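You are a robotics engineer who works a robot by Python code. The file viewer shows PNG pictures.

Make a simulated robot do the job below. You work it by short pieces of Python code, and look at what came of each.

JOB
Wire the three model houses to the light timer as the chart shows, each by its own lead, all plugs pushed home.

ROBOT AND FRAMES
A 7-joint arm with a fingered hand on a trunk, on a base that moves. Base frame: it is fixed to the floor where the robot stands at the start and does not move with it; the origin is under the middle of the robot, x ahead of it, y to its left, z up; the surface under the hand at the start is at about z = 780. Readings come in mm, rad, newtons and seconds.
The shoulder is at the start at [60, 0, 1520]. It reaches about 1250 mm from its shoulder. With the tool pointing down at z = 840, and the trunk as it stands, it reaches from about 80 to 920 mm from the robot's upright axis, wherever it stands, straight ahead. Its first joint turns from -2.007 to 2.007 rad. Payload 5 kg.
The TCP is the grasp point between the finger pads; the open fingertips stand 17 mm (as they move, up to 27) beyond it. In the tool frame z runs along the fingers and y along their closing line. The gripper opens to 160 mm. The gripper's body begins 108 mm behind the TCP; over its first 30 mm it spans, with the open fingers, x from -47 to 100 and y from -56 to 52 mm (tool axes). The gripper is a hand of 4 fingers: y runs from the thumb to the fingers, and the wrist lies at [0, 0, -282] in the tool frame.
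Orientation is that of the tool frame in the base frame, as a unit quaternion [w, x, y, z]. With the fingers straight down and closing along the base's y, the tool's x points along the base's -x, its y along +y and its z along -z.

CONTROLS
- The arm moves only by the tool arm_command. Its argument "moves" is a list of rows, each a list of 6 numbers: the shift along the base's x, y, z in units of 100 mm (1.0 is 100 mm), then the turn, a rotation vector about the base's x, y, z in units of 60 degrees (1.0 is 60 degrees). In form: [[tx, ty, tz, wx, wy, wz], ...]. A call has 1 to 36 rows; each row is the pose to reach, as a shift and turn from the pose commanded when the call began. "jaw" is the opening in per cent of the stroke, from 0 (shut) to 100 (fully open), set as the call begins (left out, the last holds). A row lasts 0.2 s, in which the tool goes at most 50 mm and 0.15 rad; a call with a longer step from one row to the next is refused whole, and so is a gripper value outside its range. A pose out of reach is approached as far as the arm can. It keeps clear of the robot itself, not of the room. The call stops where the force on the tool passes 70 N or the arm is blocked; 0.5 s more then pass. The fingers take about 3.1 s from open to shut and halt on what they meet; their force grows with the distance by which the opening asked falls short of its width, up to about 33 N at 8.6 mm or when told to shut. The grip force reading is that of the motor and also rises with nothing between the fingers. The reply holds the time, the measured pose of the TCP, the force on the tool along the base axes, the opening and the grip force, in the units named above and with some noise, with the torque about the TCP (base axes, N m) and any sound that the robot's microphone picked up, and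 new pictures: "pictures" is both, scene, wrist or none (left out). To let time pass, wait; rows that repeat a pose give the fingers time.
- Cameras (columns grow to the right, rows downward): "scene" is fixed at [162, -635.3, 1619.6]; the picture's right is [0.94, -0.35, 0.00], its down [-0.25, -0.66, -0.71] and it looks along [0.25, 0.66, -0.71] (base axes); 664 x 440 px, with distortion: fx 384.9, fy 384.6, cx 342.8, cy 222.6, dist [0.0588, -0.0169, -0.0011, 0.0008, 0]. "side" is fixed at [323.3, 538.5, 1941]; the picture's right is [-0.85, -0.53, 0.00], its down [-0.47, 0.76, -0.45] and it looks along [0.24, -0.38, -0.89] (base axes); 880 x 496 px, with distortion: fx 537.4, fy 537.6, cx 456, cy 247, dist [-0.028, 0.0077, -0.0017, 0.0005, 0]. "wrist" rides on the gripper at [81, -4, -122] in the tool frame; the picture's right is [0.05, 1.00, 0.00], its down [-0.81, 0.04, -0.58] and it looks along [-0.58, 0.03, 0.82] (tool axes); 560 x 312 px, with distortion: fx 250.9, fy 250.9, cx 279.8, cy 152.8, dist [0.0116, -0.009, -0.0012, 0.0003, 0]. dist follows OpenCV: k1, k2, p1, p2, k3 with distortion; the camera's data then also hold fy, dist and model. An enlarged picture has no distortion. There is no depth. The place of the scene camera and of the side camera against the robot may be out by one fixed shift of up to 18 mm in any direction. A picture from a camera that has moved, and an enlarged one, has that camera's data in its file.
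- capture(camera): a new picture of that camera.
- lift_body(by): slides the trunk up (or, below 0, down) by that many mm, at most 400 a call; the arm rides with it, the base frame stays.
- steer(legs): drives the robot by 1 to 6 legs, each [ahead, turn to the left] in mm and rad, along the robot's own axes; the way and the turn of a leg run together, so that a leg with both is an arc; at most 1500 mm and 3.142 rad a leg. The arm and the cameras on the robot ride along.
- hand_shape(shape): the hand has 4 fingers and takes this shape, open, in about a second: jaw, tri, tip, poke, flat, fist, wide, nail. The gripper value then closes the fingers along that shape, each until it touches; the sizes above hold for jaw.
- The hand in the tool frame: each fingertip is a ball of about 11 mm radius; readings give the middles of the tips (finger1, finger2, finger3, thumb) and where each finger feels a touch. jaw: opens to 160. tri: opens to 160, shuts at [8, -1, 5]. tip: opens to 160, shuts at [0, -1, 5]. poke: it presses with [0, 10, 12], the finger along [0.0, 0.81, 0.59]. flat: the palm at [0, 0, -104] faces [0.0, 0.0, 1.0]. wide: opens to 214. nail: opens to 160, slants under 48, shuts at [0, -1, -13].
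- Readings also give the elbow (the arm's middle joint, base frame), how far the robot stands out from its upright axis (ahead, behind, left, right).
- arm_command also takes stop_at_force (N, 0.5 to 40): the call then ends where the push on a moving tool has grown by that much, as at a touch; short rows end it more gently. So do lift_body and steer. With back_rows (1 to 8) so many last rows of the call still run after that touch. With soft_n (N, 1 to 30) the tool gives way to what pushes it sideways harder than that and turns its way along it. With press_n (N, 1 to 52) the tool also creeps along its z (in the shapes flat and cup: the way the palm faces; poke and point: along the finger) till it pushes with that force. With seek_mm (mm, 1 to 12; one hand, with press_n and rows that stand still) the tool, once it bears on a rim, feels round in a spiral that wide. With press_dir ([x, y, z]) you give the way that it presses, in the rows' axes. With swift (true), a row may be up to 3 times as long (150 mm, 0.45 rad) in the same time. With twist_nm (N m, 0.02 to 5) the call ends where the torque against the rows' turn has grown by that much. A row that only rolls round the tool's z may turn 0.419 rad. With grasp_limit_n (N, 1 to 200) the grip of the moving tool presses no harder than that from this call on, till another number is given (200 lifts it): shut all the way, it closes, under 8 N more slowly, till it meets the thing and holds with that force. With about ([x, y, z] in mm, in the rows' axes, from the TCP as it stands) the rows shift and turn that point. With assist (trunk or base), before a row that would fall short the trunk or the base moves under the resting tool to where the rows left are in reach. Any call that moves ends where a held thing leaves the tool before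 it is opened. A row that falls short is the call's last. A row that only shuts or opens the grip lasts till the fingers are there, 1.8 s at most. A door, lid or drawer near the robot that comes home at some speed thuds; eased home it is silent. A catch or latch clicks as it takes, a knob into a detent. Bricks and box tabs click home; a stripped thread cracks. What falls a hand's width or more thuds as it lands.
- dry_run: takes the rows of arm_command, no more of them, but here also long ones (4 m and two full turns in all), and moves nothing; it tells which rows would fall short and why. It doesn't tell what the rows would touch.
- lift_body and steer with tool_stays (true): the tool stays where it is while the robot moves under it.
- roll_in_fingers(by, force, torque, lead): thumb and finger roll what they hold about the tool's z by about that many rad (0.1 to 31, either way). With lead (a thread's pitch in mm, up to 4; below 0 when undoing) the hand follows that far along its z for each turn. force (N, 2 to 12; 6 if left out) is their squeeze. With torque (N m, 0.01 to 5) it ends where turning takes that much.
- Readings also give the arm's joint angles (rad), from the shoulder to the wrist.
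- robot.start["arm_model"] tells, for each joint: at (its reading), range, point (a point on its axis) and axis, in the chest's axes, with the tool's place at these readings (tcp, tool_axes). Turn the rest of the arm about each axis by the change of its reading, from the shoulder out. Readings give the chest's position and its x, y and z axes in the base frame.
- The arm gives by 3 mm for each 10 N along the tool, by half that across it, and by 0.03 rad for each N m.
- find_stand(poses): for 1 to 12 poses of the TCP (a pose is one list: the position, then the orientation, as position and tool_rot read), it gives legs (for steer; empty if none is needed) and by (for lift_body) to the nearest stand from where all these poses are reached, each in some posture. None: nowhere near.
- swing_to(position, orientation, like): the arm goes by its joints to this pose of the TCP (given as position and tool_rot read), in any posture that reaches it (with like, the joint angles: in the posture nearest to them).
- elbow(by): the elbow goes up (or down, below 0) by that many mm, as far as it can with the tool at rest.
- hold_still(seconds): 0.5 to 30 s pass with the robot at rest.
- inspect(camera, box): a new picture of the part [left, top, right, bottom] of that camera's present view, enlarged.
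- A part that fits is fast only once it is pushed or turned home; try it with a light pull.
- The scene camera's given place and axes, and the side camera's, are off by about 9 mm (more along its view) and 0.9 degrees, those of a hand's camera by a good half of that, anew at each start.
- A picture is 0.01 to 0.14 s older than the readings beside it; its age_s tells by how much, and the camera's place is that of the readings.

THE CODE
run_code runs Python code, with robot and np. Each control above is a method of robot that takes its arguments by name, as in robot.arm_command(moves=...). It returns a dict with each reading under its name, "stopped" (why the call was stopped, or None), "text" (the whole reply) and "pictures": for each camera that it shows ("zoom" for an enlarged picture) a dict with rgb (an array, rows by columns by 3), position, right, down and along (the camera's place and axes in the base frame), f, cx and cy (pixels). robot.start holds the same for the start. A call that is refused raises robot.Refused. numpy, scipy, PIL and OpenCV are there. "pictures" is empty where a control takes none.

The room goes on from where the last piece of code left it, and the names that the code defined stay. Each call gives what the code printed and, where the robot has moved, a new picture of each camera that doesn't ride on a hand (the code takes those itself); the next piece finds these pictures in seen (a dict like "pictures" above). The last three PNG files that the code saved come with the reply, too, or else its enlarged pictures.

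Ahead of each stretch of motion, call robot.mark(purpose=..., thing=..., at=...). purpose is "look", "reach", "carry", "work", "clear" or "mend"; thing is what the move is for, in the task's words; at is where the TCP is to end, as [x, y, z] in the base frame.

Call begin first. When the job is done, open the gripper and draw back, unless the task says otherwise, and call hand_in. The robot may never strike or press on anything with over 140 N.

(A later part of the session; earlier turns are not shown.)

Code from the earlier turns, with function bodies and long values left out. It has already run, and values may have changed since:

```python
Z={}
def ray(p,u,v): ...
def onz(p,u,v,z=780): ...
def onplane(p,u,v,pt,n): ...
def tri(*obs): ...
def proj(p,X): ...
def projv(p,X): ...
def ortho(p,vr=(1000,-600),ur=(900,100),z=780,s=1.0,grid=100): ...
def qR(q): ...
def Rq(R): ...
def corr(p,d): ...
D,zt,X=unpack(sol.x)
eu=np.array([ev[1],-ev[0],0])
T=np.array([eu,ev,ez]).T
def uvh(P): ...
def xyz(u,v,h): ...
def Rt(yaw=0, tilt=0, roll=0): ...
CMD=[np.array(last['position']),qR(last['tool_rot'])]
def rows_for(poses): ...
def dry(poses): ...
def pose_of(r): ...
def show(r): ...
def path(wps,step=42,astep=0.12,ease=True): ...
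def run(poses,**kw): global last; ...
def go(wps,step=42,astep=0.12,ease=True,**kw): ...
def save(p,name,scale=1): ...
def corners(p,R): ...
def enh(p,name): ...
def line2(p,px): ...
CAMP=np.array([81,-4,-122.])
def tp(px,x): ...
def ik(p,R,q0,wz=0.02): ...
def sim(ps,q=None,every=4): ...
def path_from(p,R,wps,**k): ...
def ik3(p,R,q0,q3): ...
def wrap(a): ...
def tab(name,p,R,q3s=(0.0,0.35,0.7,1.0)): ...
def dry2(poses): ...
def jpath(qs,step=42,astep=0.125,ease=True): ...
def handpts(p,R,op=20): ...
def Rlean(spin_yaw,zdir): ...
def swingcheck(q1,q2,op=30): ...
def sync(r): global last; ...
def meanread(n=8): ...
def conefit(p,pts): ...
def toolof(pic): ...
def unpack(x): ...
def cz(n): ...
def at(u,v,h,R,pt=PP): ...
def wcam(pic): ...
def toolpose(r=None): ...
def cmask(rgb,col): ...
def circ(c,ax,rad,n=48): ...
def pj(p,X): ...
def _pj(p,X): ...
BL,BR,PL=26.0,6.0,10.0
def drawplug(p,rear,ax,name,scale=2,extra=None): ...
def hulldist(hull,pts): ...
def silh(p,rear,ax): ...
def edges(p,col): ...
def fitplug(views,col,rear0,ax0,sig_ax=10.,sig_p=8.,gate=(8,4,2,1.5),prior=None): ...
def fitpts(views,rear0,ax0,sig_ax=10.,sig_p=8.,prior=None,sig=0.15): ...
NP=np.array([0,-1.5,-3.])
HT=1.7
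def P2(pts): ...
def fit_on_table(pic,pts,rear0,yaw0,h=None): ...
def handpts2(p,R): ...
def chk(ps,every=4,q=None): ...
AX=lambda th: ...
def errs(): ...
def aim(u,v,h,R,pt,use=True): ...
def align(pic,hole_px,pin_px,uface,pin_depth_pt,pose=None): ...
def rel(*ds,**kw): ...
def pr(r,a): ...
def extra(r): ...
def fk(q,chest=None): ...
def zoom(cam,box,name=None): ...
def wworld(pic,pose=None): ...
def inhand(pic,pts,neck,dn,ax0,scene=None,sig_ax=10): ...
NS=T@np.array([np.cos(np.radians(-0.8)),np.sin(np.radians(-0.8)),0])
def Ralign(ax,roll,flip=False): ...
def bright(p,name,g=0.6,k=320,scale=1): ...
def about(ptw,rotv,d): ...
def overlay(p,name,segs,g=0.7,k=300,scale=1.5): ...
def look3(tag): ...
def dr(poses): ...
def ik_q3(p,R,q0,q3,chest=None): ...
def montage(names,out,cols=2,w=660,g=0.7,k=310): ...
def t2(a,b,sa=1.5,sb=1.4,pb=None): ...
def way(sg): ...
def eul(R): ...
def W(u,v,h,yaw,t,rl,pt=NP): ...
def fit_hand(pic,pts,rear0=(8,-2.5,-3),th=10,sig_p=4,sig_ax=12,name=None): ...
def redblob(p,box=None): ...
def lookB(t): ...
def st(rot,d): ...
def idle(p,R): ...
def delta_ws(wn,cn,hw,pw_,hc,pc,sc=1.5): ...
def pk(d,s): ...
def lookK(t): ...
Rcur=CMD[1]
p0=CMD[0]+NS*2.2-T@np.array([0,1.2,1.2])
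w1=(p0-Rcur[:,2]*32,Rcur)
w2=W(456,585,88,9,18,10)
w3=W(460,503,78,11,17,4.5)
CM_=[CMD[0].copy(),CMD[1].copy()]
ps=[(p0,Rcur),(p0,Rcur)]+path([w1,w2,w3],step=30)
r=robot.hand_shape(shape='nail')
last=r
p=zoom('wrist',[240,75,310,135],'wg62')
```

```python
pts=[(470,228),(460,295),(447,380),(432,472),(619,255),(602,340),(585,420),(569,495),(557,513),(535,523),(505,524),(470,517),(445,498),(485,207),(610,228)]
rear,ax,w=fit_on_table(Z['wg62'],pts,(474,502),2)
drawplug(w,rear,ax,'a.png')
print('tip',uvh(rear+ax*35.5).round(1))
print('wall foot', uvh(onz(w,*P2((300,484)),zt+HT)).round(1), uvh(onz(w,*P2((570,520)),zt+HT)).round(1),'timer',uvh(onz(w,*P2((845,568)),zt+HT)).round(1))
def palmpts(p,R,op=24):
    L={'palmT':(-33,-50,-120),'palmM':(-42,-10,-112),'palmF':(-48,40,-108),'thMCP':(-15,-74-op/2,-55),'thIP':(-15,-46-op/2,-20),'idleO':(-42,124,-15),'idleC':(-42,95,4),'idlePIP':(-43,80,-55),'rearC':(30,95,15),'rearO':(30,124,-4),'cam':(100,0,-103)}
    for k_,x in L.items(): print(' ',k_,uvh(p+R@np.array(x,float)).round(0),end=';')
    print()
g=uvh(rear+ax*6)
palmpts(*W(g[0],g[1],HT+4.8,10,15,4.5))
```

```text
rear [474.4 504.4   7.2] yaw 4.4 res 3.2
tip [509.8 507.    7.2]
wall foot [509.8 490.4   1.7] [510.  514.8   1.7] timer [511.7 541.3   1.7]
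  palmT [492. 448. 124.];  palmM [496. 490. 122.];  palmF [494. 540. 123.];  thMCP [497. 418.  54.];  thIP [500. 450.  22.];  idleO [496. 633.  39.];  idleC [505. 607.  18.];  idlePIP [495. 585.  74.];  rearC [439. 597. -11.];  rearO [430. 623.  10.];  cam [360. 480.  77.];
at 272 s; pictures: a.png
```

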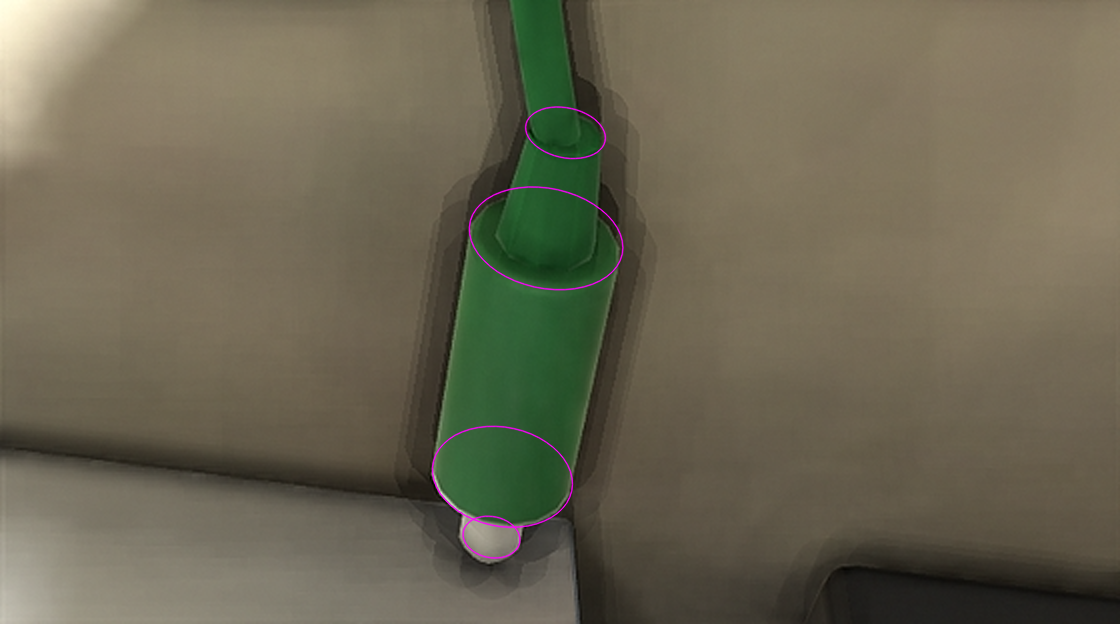

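```python
g=uvh(rear+ax*5.0); print(g)
Rg=Rt(10,15,4.5)
pg,Rg_=aim(g[0],g[1],HT+6.0,Rg,NP)
w1=(pg+T@np.array([-6,0,26.]),Rg_)
ps=path([w1,(pg,Rg_)],step=6.0); print(len(ps))
robot.mark(purpose='reach',thing='free plug of the green lead',at=[float(x) for x in pg])
r=run(ps,jaw=15); print(extra(r))
p,R=toolpose(); print('NP',uvh(p+R@NP).round(1),eul(R))
p=zoom('wrist',[220,100,340,200],'wg63'); bright(p,'a.png',0.7,320,2)
p=zoom('scene',[335,135,395,185],'c_g63'); bright(p,'b.png',0.7,300,1.5)
```

```text
[479.39 504.73   7.21]
14
t 274.9 stop None uvh [480.7 504.8   5.4] F [-0.2  0.  -0.1] Tq [-0.02 -0.01  0.  ] open 22.9 ff 0.2 q [-0.093, 1.506, 0.593, 1.714, 1.026, -0.674, -2.389] elbow [511. 232. 660.]
   cmd-meas [1.  2.6 0.6] [ 0.69  0.03 -0.1 ]
['fingertips: [[30.1, 123.4, -13.2], [0.3, 19.1, -12.6], [-30.2, 122.9, -13.4], [-0.5, -24.4, -14.2]]']
NP [480.5 503.5   8.3] [10.03  4.41 15.17]
at 275 s; pictures: scene, side, a.png, b.png
```

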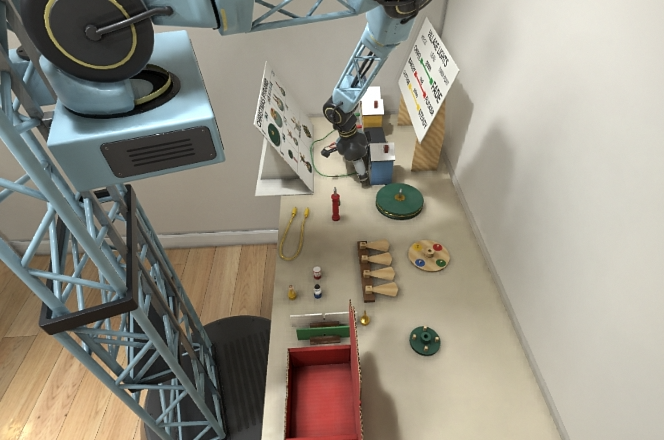

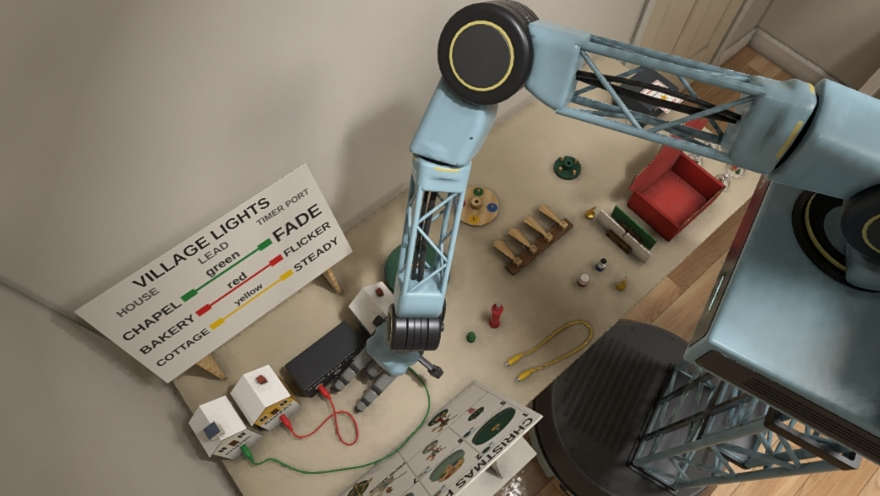

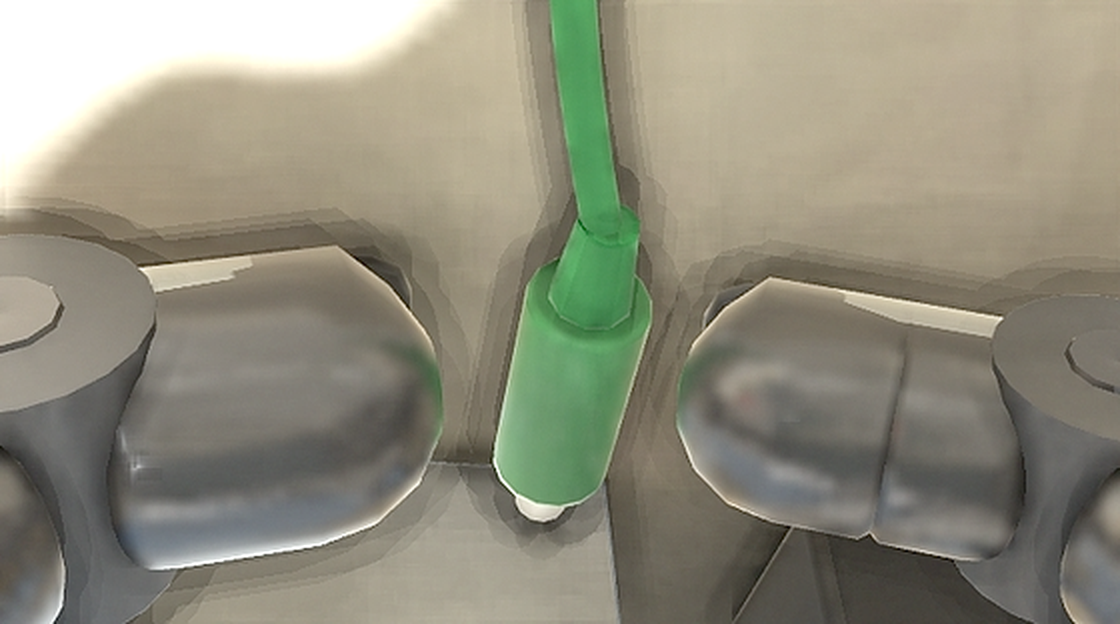

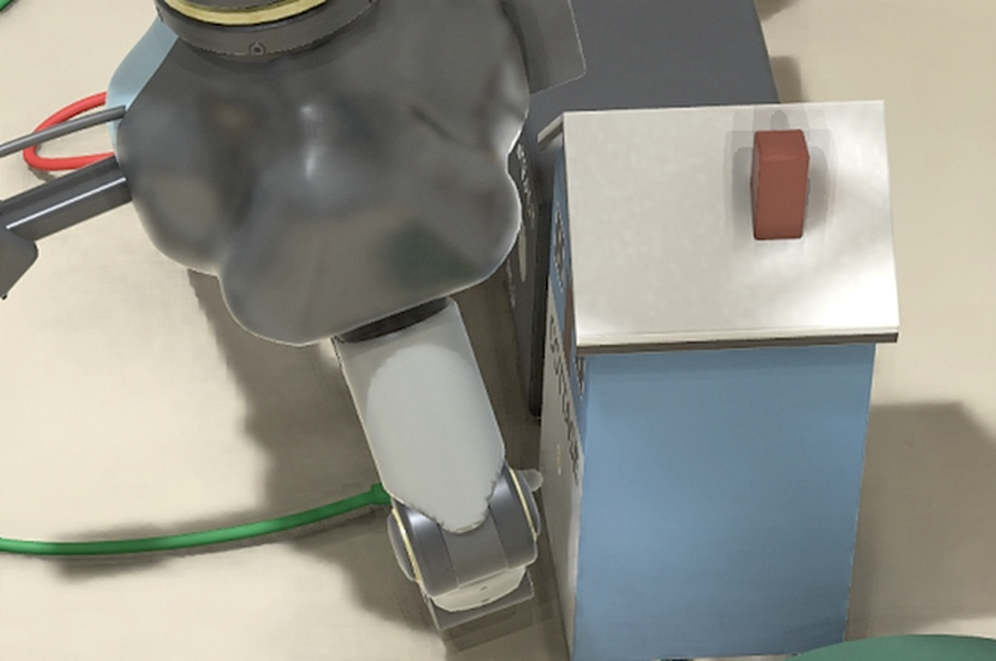

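```python
p1=CMD[0]+T@np.array([-0.4,1.4,-1.2])
robot.mark(purpose='reach',thing='free plug of the green lead',at=[float(x) for x in p1])
r=run([(p1,CMD[1])]*2,press_n=3,press_dir=[0,0,-1]); print(extra(r))
r=run([(CMD[0],CMD[1])]*5,jaw=0,grasp_limit_n=8,press_n=3,press_dir=[0,0,-1]); print(extra(r))
p=zoom('wrist',[220,100,340,200],'wg64'); bright(p,'a.png',0.7,320,2)
p,R=toolpose(); print('NP',uvh(p+R@NP).round(1),eul(R))
```

```text
t 275.7 stop None uvh [481.4 505.9   2.9] F [-0.3  0.1  2.1] Tq [-0.05 -0.01  0.  ] open 23.2 ff 0.1 q [-0.096, 1.51, 0.592, 1.709, 1.03, -0.672, -2.393] elbow [508. 234. 658.]
   cmd-meas [0. 0. 0.] [0. 0. 0.]
['fingertips: [[30.0, 124.6, -14.6], [-0.3, 22.1, -12.0], [-30.2, 122.9, -13.4], [-0.5, -24.4, -14.2]]', 'touch: [-, -, -, [8.7, -25.9, -1.5]]']
t 278.2 stop None uvh [481.8 508.    2.9] F [-0.3  2.1  4.5] Tq [ 0.38  0.18 -0.02] open 3.7 ff 8.3 q [-0.087, 1.511, 0.595, 1.71, 1.014, -0.665, -2.382] elbow [509. 230. 658.]
   cmd-meas [0. 0. 0.] [0. 0. 0.]
['mean force: [0.07, 0.53, 3.39]', 'fingertips: [[30.2, 112.0, -4.8], [0.0, 11.5, -12.7], [-30.1, 102.8, 1.9], [-0.5, -16.7, -14.8]]', 'touch: [[33.7, 111.3, 2.8], [-3.1, 2.9, -4.9], -, [-4.4, -7.8, -4.8]]']
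NP [481.5 505.8   6.1] [ 9.87  5.06 15.02]
at 278 s; pictures: scene, side, a.png
```

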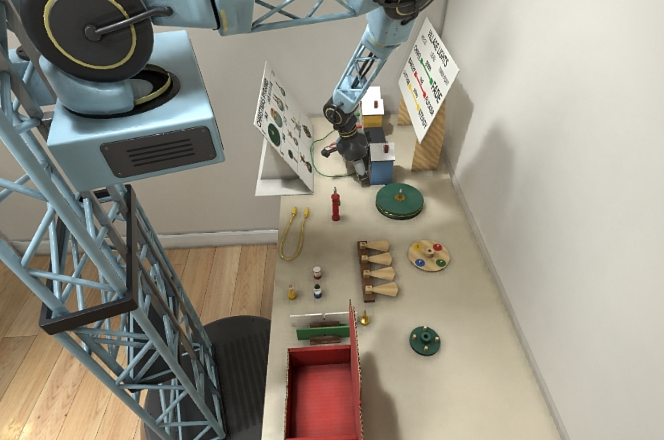

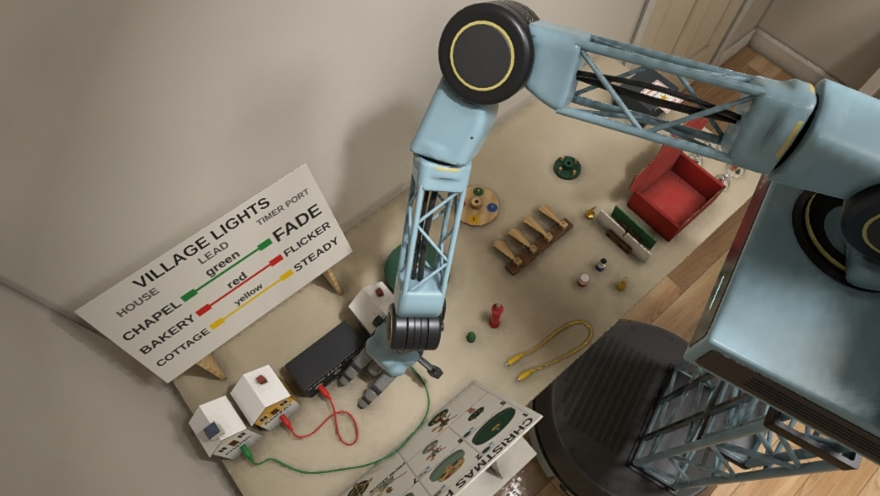

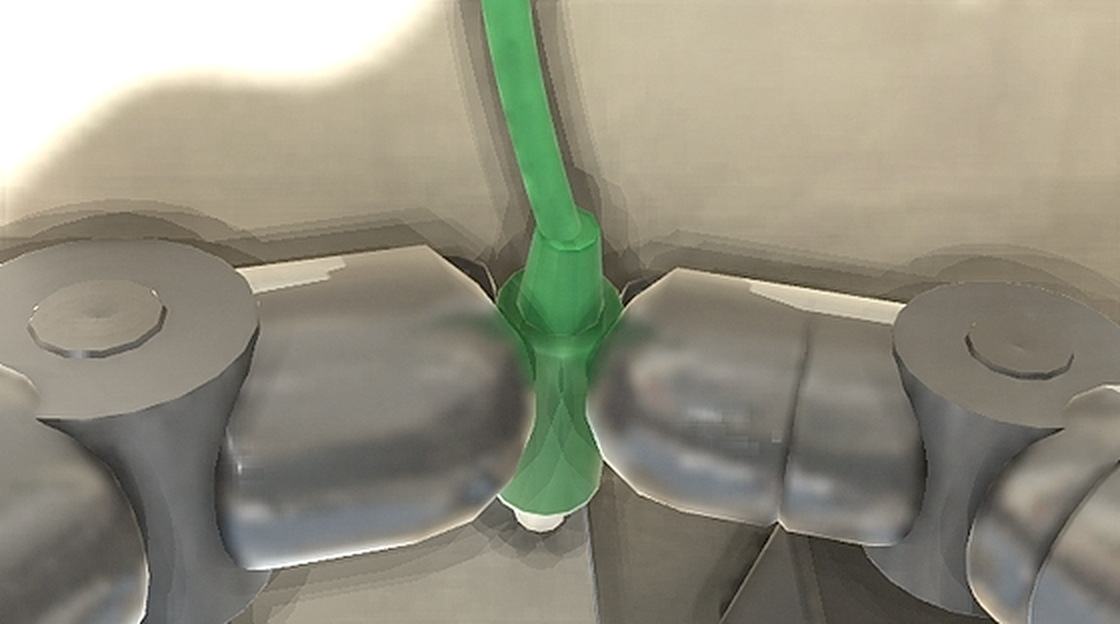

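```python
p0,R0=CMD
lift=[(p0+T@np.array([-1.0,-0.3,6]),R0),(p0+T@np.array([-3,-0.3,14]),R0)]
CM_=[CMD[0].copy(),CMD[1].copy()]
CMD[0]=lift[-1][0]
w1=W(468,515,42,8,15,14); w2=W(464,565,52,4,14,29); w3=W(465,614.5,38.5,0,12,37.5)
ps=lift+path([w1,w2,w3],step=22,astep=0.09)
CMD[:]=CM_
chk(ps,every=2); print(dr(ps))
palmpts(*w2,op=4); palmpts(*w3,op=4)
robot.mark(purpose='carry',thing='green lead plug to FADE socket',at=[float(x) for x in w3[0]])
r=run(ps,grasp_limit_n=12); print(extra(r))
p,R=toolpose(); print('NP',uvh(p+R@NP).round(1),eul(R))
p=zoom('wrist',[235,110,325,190],'wg65'); bright(p,'a.png',0.7,320,2)
p=zoom('scene',[338,132,378,164],'c_g65'); bright(p,'b.png',0.7,300,1.5)
p=zoom('side',[305,355,365,405],'s_g65'); bright(p,'c.png',0.7,300,1.3)
```

```text
0 [481. 508.   9.] [-0.09  1.49  0.6   1.73  1.02 -0.67 -2.38] 0.0 u 349.0 505.0 elb [512. 230. 662.]
2 [475. 509.  24.] [-0.05  1.48  0.63  1.78  0.96 -0.68 -2.33] 0.0 u 344.0 500.0 elb [519. 216. 670.]
4 [467. 524.  43.] [ 0.07  1.52  0.72  1.84  0.74 -0.68 -2.18] 0.0 u 338.0 492.0 elb [539. 161. 650.]
6 [465. 557.  50.] [ 0.16  1.62  0.8   1.84  0.55 -0.68 -2.09] 0.0 u 337.0 494.0 elb [546. 120. 608.]
8 [465. 596.  45.] [ 0.2   1.73  0.87  1.79  0.4  -0.66 -2.03] 0.0 u 337.0 501.0 elb [541. 100. 555.]
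10 [466. 617.  37.] [ 0.21  1.79  0.91  1.74  0.34 -0.64 -2.01] 0.0 u 338.0 505.0 elb [535.  96. 525.]
every row is in reach
fingertips at the last pose, as now bent (base frame): [[625.0, 546.0, 881.0], [625.0, 453.0, 831.0], [679.0, 517.0, 881.0], [618.0, 430.0, 815.0]]
  palmT [475. 464. 135.];  palmM [483. 503. 149.];  palmF [486. 548. 171.];  thMCP [472. 474.  63.];  thIP [478. 515.  47.];  idleO [495. 667. 132.];  idleC [501. 651. 102.];  idlePIP [490. 609. 145.];  rearC [433. 659.  77.];  rearO [427. 675. 107.];  cam [345. 523. 116.];
  palmT [473. 502. 105.];  palmM [483. 538. 125.];  palmF [490. 579. 153.];  thMCP [469. 523.  36.];  thIP [476. 566.  26.];  idleO [504. 702. 131.];  idleC [508. 690.  99.];  idlePIP [496. 643. 136.];  rearC [439. 706.  78.];  rearO [435. 717. 111.];  cam [346. 569. 101.];
t 280.9 stop None uvh [467.1 614.4  35.9] F [0.9 0.2 0.1] Tq [-0.01 -0.01 -0.01] open 1.9 ff 5.4 q [0.192, 1.778, 0.883, 1.724, 0.337, -0.63, -1.986] elbow [535. 104. 537.]
   cmd-meas [-1.5  3.   1.2] [ 0.77 -0.05 -0.22]
['fingertips: [[30.8, 93.7, 4.2], [0.9, 10.9, -12.0], [-29.8, 94.3, 5.0], [-0.5, -16.7, -14.8]]', 'touch: [-, [-3.0, 2.9, -3.3], -, [-2.4, -8.5, -2.8]]']
NP [466.2 611.   37.1] [ 0.34 36.71 12.21]
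at 281 s; pictures: scene, side, a.png, b.png, c.png
```

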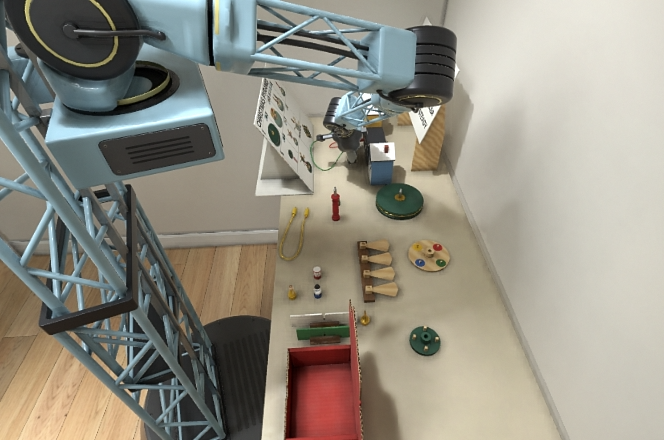

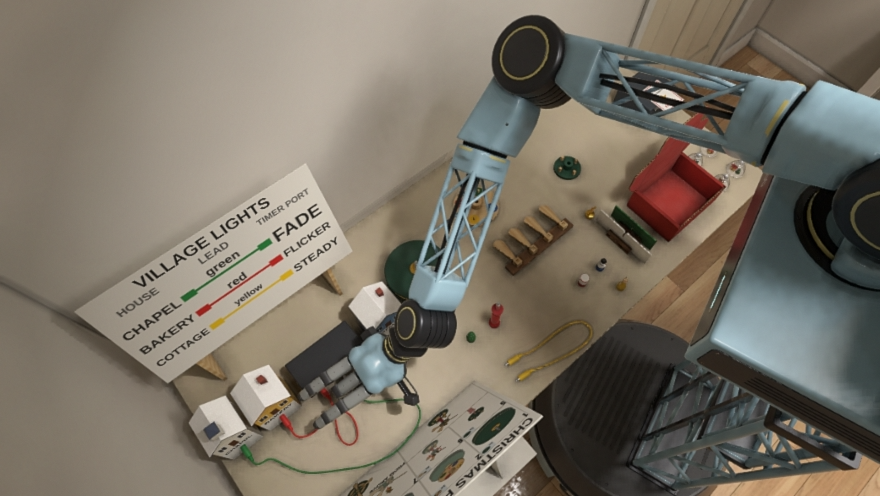

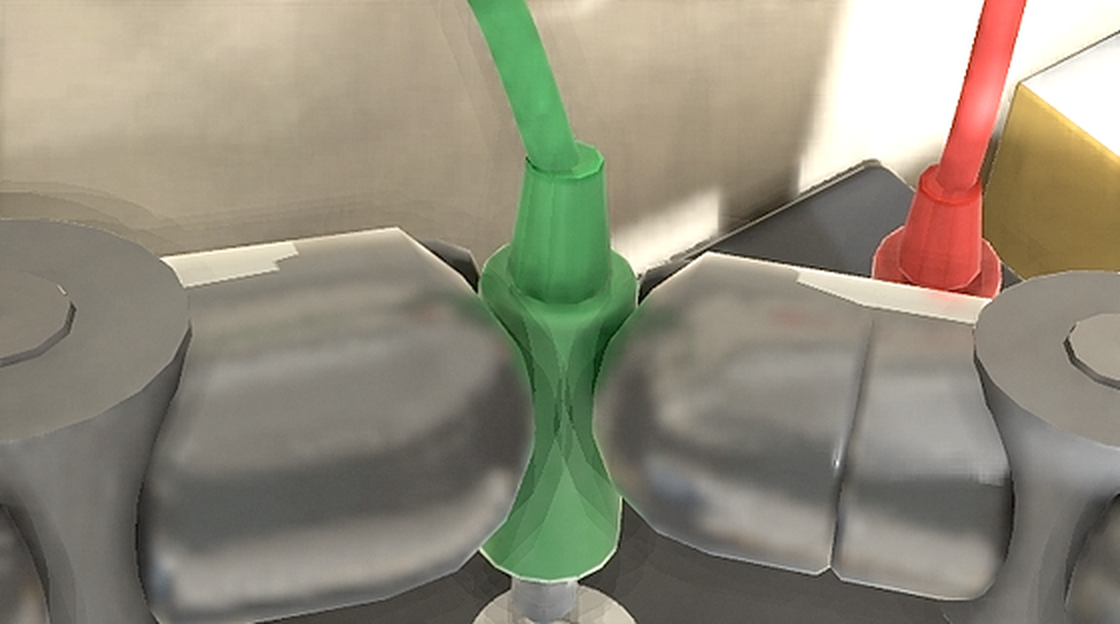

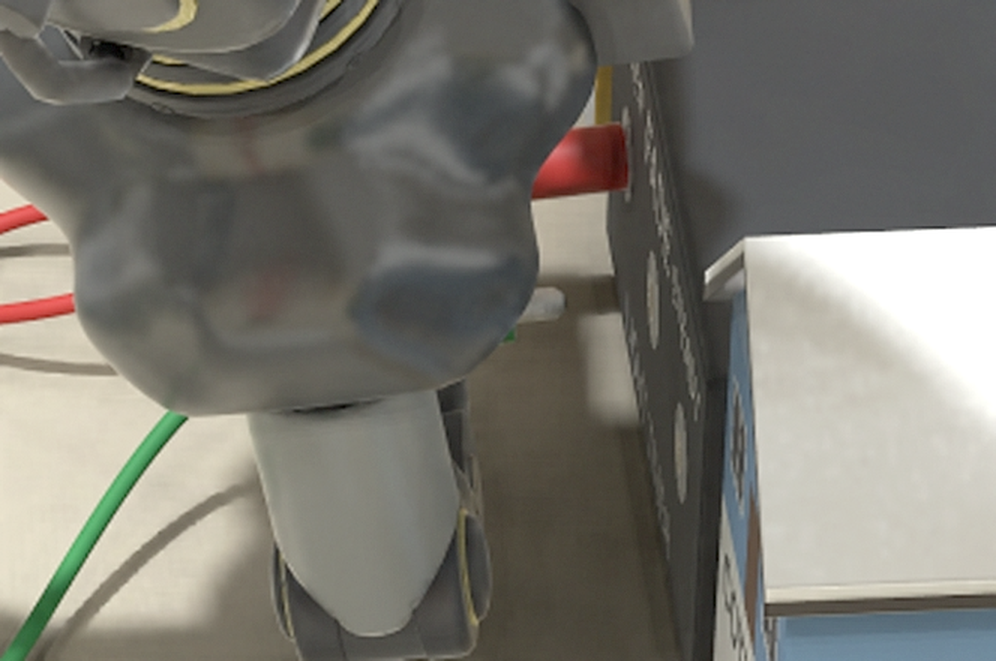

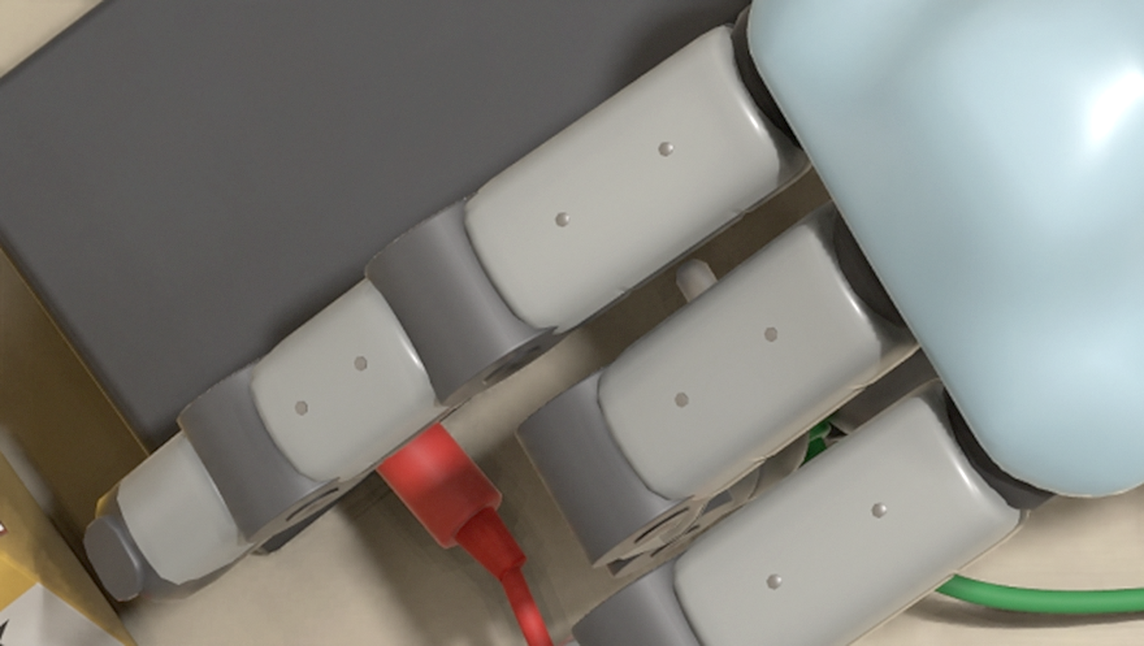

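```python
pts=[(479,290),(482,268),(495,252),(637,285),(631,262),(615,249),(481,551),(500,569),(530,579),(565,580),(595,570),(615,550),(621,510),(619,530)]
re_,ax_=fit_hand(Z['wg65'],pts,rear0=(6,-2.5,-3),th=5,name='a.png')
p=zoom('wrist',[250,165,310,205],'wg66'); bright(p,'b.png',0.7,320,2)
print(last['opening'],last['finger_force'])
```

```text
rear [ 3.9 -2.6 -0.4] theta 3.5 skew 0.4 z at x=-3 -0.0 tip [-32.   -2.3   1.8] res 1.0
1.9 5.4
at 281 s; pictures: a.png, b.png
```

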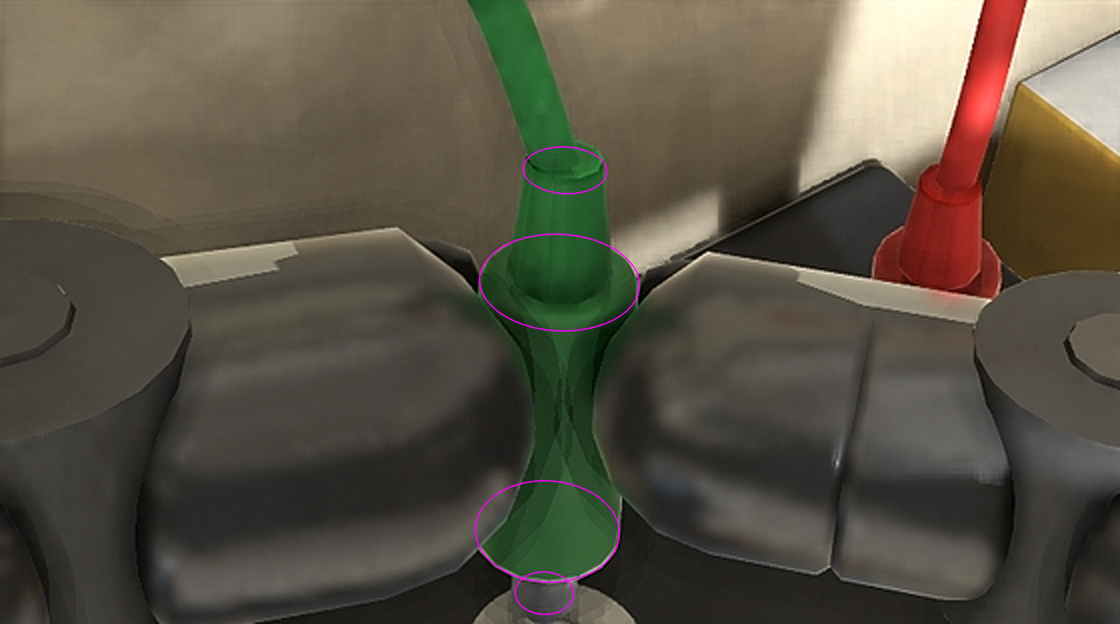

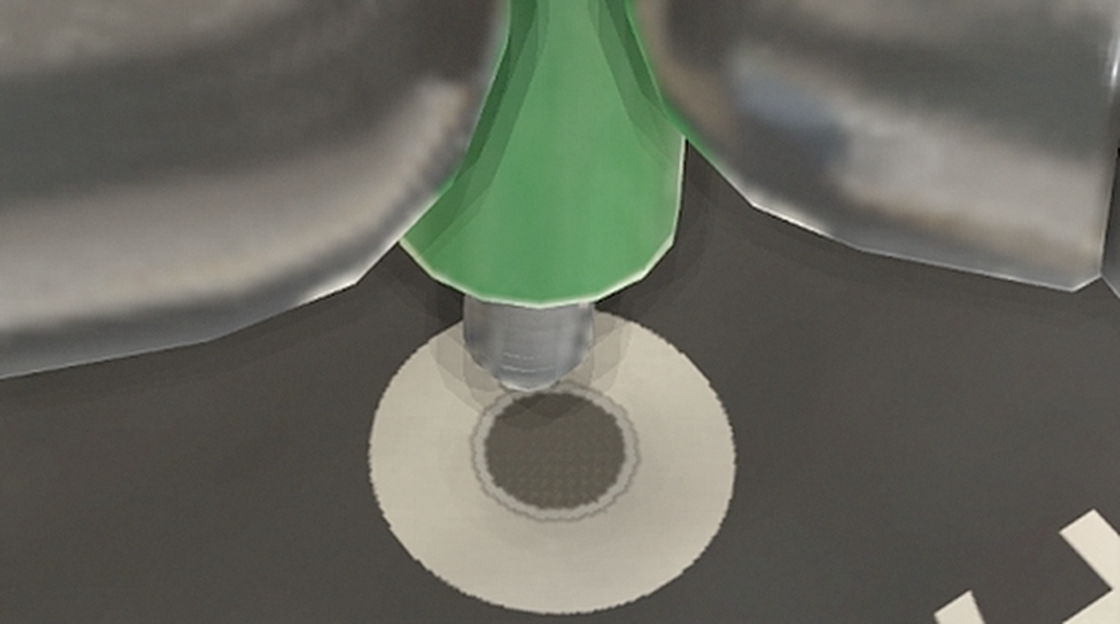

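```python
d=delta_ws('wg66','c_g65',(555,451),(528,326),(653,299),(550,303))
p,R=toolpose()
w=wworld(Z['wg66']); c_=cz('c_g65')
H_,_=tri((w,*P2((555,451))),(c_,653/1.5,299/1.5)); Pn,_=tri((w,*P2((528,326))),(c_,550/1.5,303/1.5))
print('pin in tool',(R.T@(Pn-p)).round(1),'hole in tool',(R.T@(H_-p)).round(1))
hole,pin=align(Z['wg66'],(555,451),(528,326),511.0,CAMP+0.967*(re_+ax_*33.5-CAMP))
print('scaled rear',(CAMP+0.967*(re_-CAMP)).round(1),'NS in tool',(R.T@NS).round(3), T.T@NS)
```

```text
hole [510.3 612.5  35.6] [1. 1.] pin [491.5 607.1  39.6] [0.9 0.9] delta [18.8  5.4 -3.9]
pin in tool [-25.6  -3.3  -2. ] hole in tool [-42.7  -1.4   8.2]
hole [511.  613.2  36.2] pin ball [491.6 607.5  40.4] tool [-25.7  -2.5  -2.3] delta [19.4  5.7 -4.2]
scaled rear [ 6.5 -2.6 -4.4] NS in tool [-0.98 -0.02  0.2 ] [ 1.   -0.01  0.  ]
at 281 s; pictures: none, as the robot has not moved
```

```python
PB=np.array([-25.6,-3.3,-2.0])
def movepin(PB,d,dt=0,dy=0,dr_=0):
    p0,R0=CMD; y_,r_,t_=eul(R0)
    R1=Rt(y_+dy,t_+dt,r_+dr_)
    return (p0+R0@PB+T@np.array(d,float)-R1@PB,R1)
print(eul(CMD[1]))
t1=movepin(PB,(13.3,5.2,-3.7),dt=-3.0)
robot.mark(purpose='carry',thing='green lead plug to FADE socket',at=[float(x) for x in t1[0]])
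r=go([t1],step=5,grasp_limit_n=14); print(extra(r))
p=zoom('wrist',[250,165,310,205],'wg67'); bright(p,'a.png',0.7,320,2)
p=zoom('scene',[338,132,378,164],'c_g67'); bright(p,'b.png',0.7,300,1.5)
p=zoom('side',[305,355,365,405],'s_g67'); bright(p,'c.png',0.7,300,1.3)
```

```text
[-0.  37.5 12. ]
t 282.3 stop None uvh [478.2 621.9  34.2] F [ 0.3 -0.2 -0.2] Tq [ 0.01 -0.03  0.  ] open 2.5 ff 6.1 q [0.176, 1.751, 0.866, 1.676, 0.391, -0.524, -2.002] elbow [533. 111. 550.]
   cmd-meas [0.3 0.  0.2] [ 0.72 -0.04 -0.14]
['fingertips: [[30.1, 94.7, 5.4], [0.9, 10.9, -12.0], [-29.9, 95.4, 5.2], [-0.5, -16.7, -14.8]]', 'touch: [-, [-1.6, 3.0, -2.9], -, [-2.7, -8.1, -3.2]]']
at 282 s; pictures: scene, side, a.png, b.png, c.png
```

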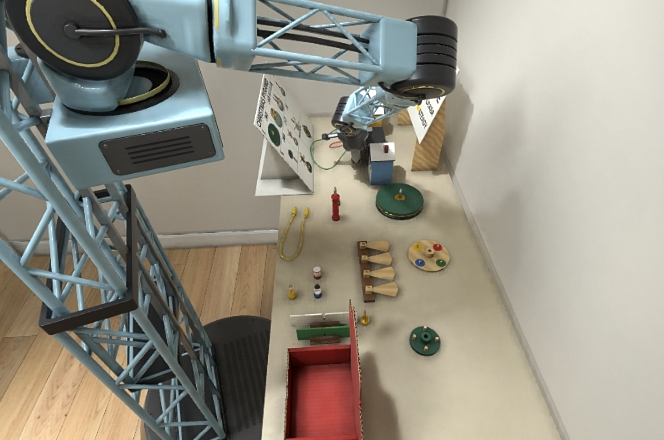

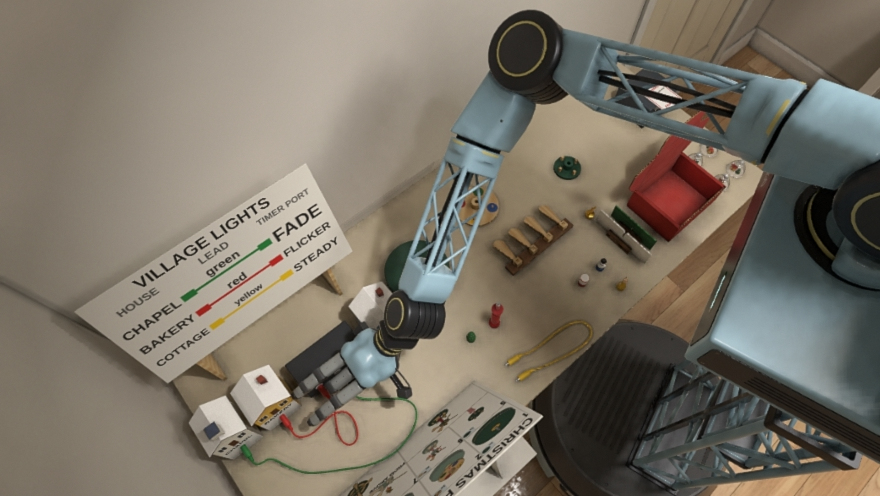

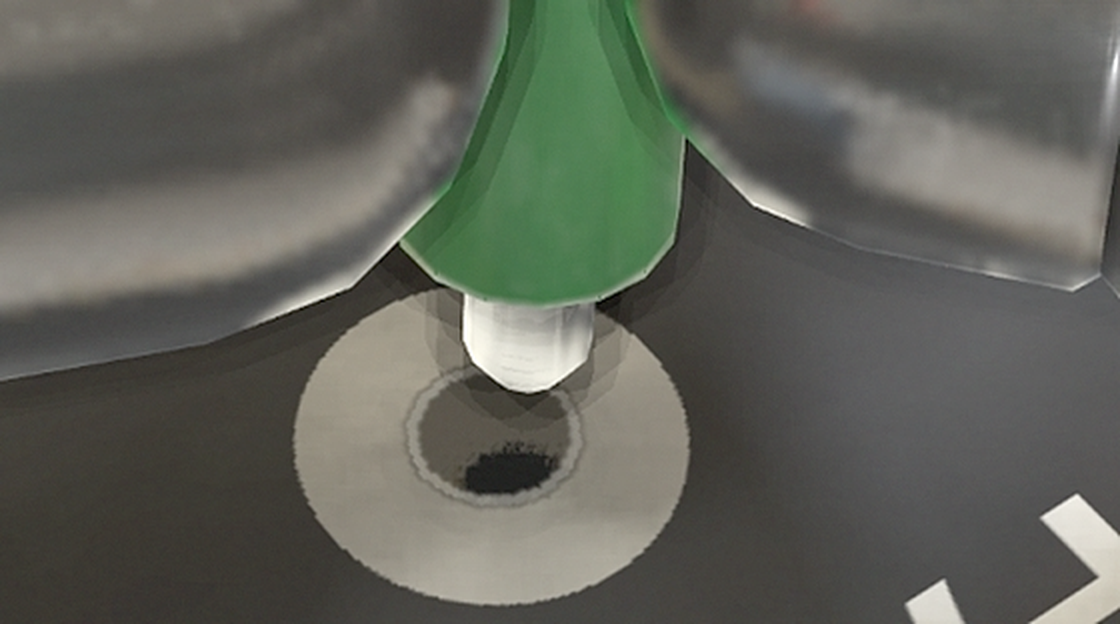

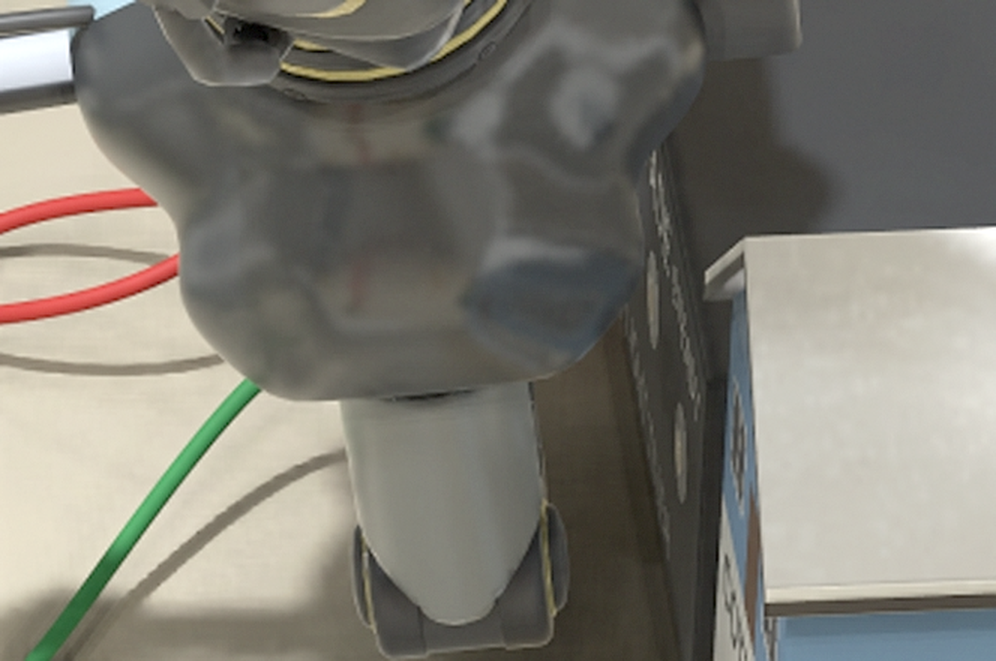

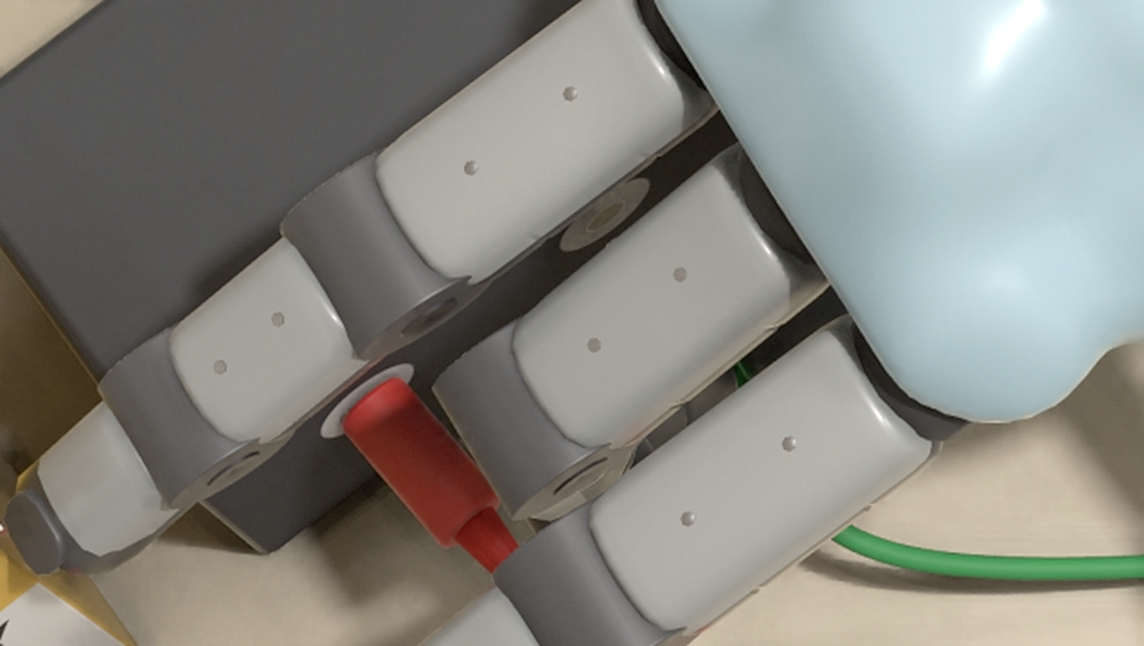

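```python
hole,pin=align(Z['wg67'],(493,436),(528,328),510.3,PB)
p,R=toolpose(); print(eul(R)); print('hole by arm',uvh(H_).round(1),'pin by arm',uvh(p+R@PB).round(1))
print('idle tip',uvh(p+R@np.array([-30,95,5.])).round(1))
s=cz('s_g67'); print('side hole',uvh(onplane(s,604/1.3,214/1.3,xyz(510.3,0,0),eu)).round(1))
```

```text
hole [510.3 614.3  37.2] pin ball [503.2 615.4  37.7] tool [-25.9  -2.4  -2.3] delta [ 7.1 -1.1 -0.5]
[ 0.18 36.88  9.2 ]
hole by arm [510.3 612.5  35.6] pin by arm [502.9 614.9  36.9]
idle tip [508.1 697.3  90.9]
side hole [510.3 616.   39.2]
at 282 s; pictures: none, as the robot has not moved
```

```python
p0,R0=CMD
ds=[(1.5,-1.6,-0.6),(3.5,-1.9,-0.7),(5.5,-1.9,-0.7),(7.3,-1.9,-0.7),(8.8,-1.9,-0.7),(10,-1.9,-0.7)]
ps=[(p0+T@np.array(d),R0) for d in ds]
robot.mark(purpose='work',thing='green lead plug into FADE socket',at=[float(x) for x in ps[-1][0]])
r=run(ps,grasp_limit_n=16); print(extra(r))
p=zoom('wrist',[250,165,310,205],'wg68'); bright(p,'a.png',0.7,320,2)
p=zoom('scene',[338,132,378,164],'c_g68'); bright(p,'b.png',0.7,300,1.5)
p=zoom('wrist',[235,110,325,190],'wg69'); bright(p,'c.png',0.7,320,2)
p,R=toolpose(); print('pin by arm',uvh(p+R@PB).round(1))
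```

```text
t 284.0 stop None uvh [487.3 619.8  33.6] F [-4.3  0.8 -1. ] Tq [-0.02 -0.03 -0.02] open 1.7 ff 15.9 q [0.182, 1.742, 0.864, 1.667, 0.403, -0.506, -2.014] elbow [535. 110. 552.]
   cmd-meas [1.3 0.2 0.1] [ 0.6  0.1 -0.1]
['fingertips: [[30.1, 94.5, 5.1], [0.9, 10.9, -12.0], [-30.6, 94.3, 5.0], [0.4, -15.4, -14.2]]', 'touch: [-, [-2.9, 3.0, -1.2], -, [0.2, -8.4, -2.6]]']
pin by arm [512.5 613.8  36.1]
at 284 s; pictures: scene, side, a.png, b.png, c.png
```

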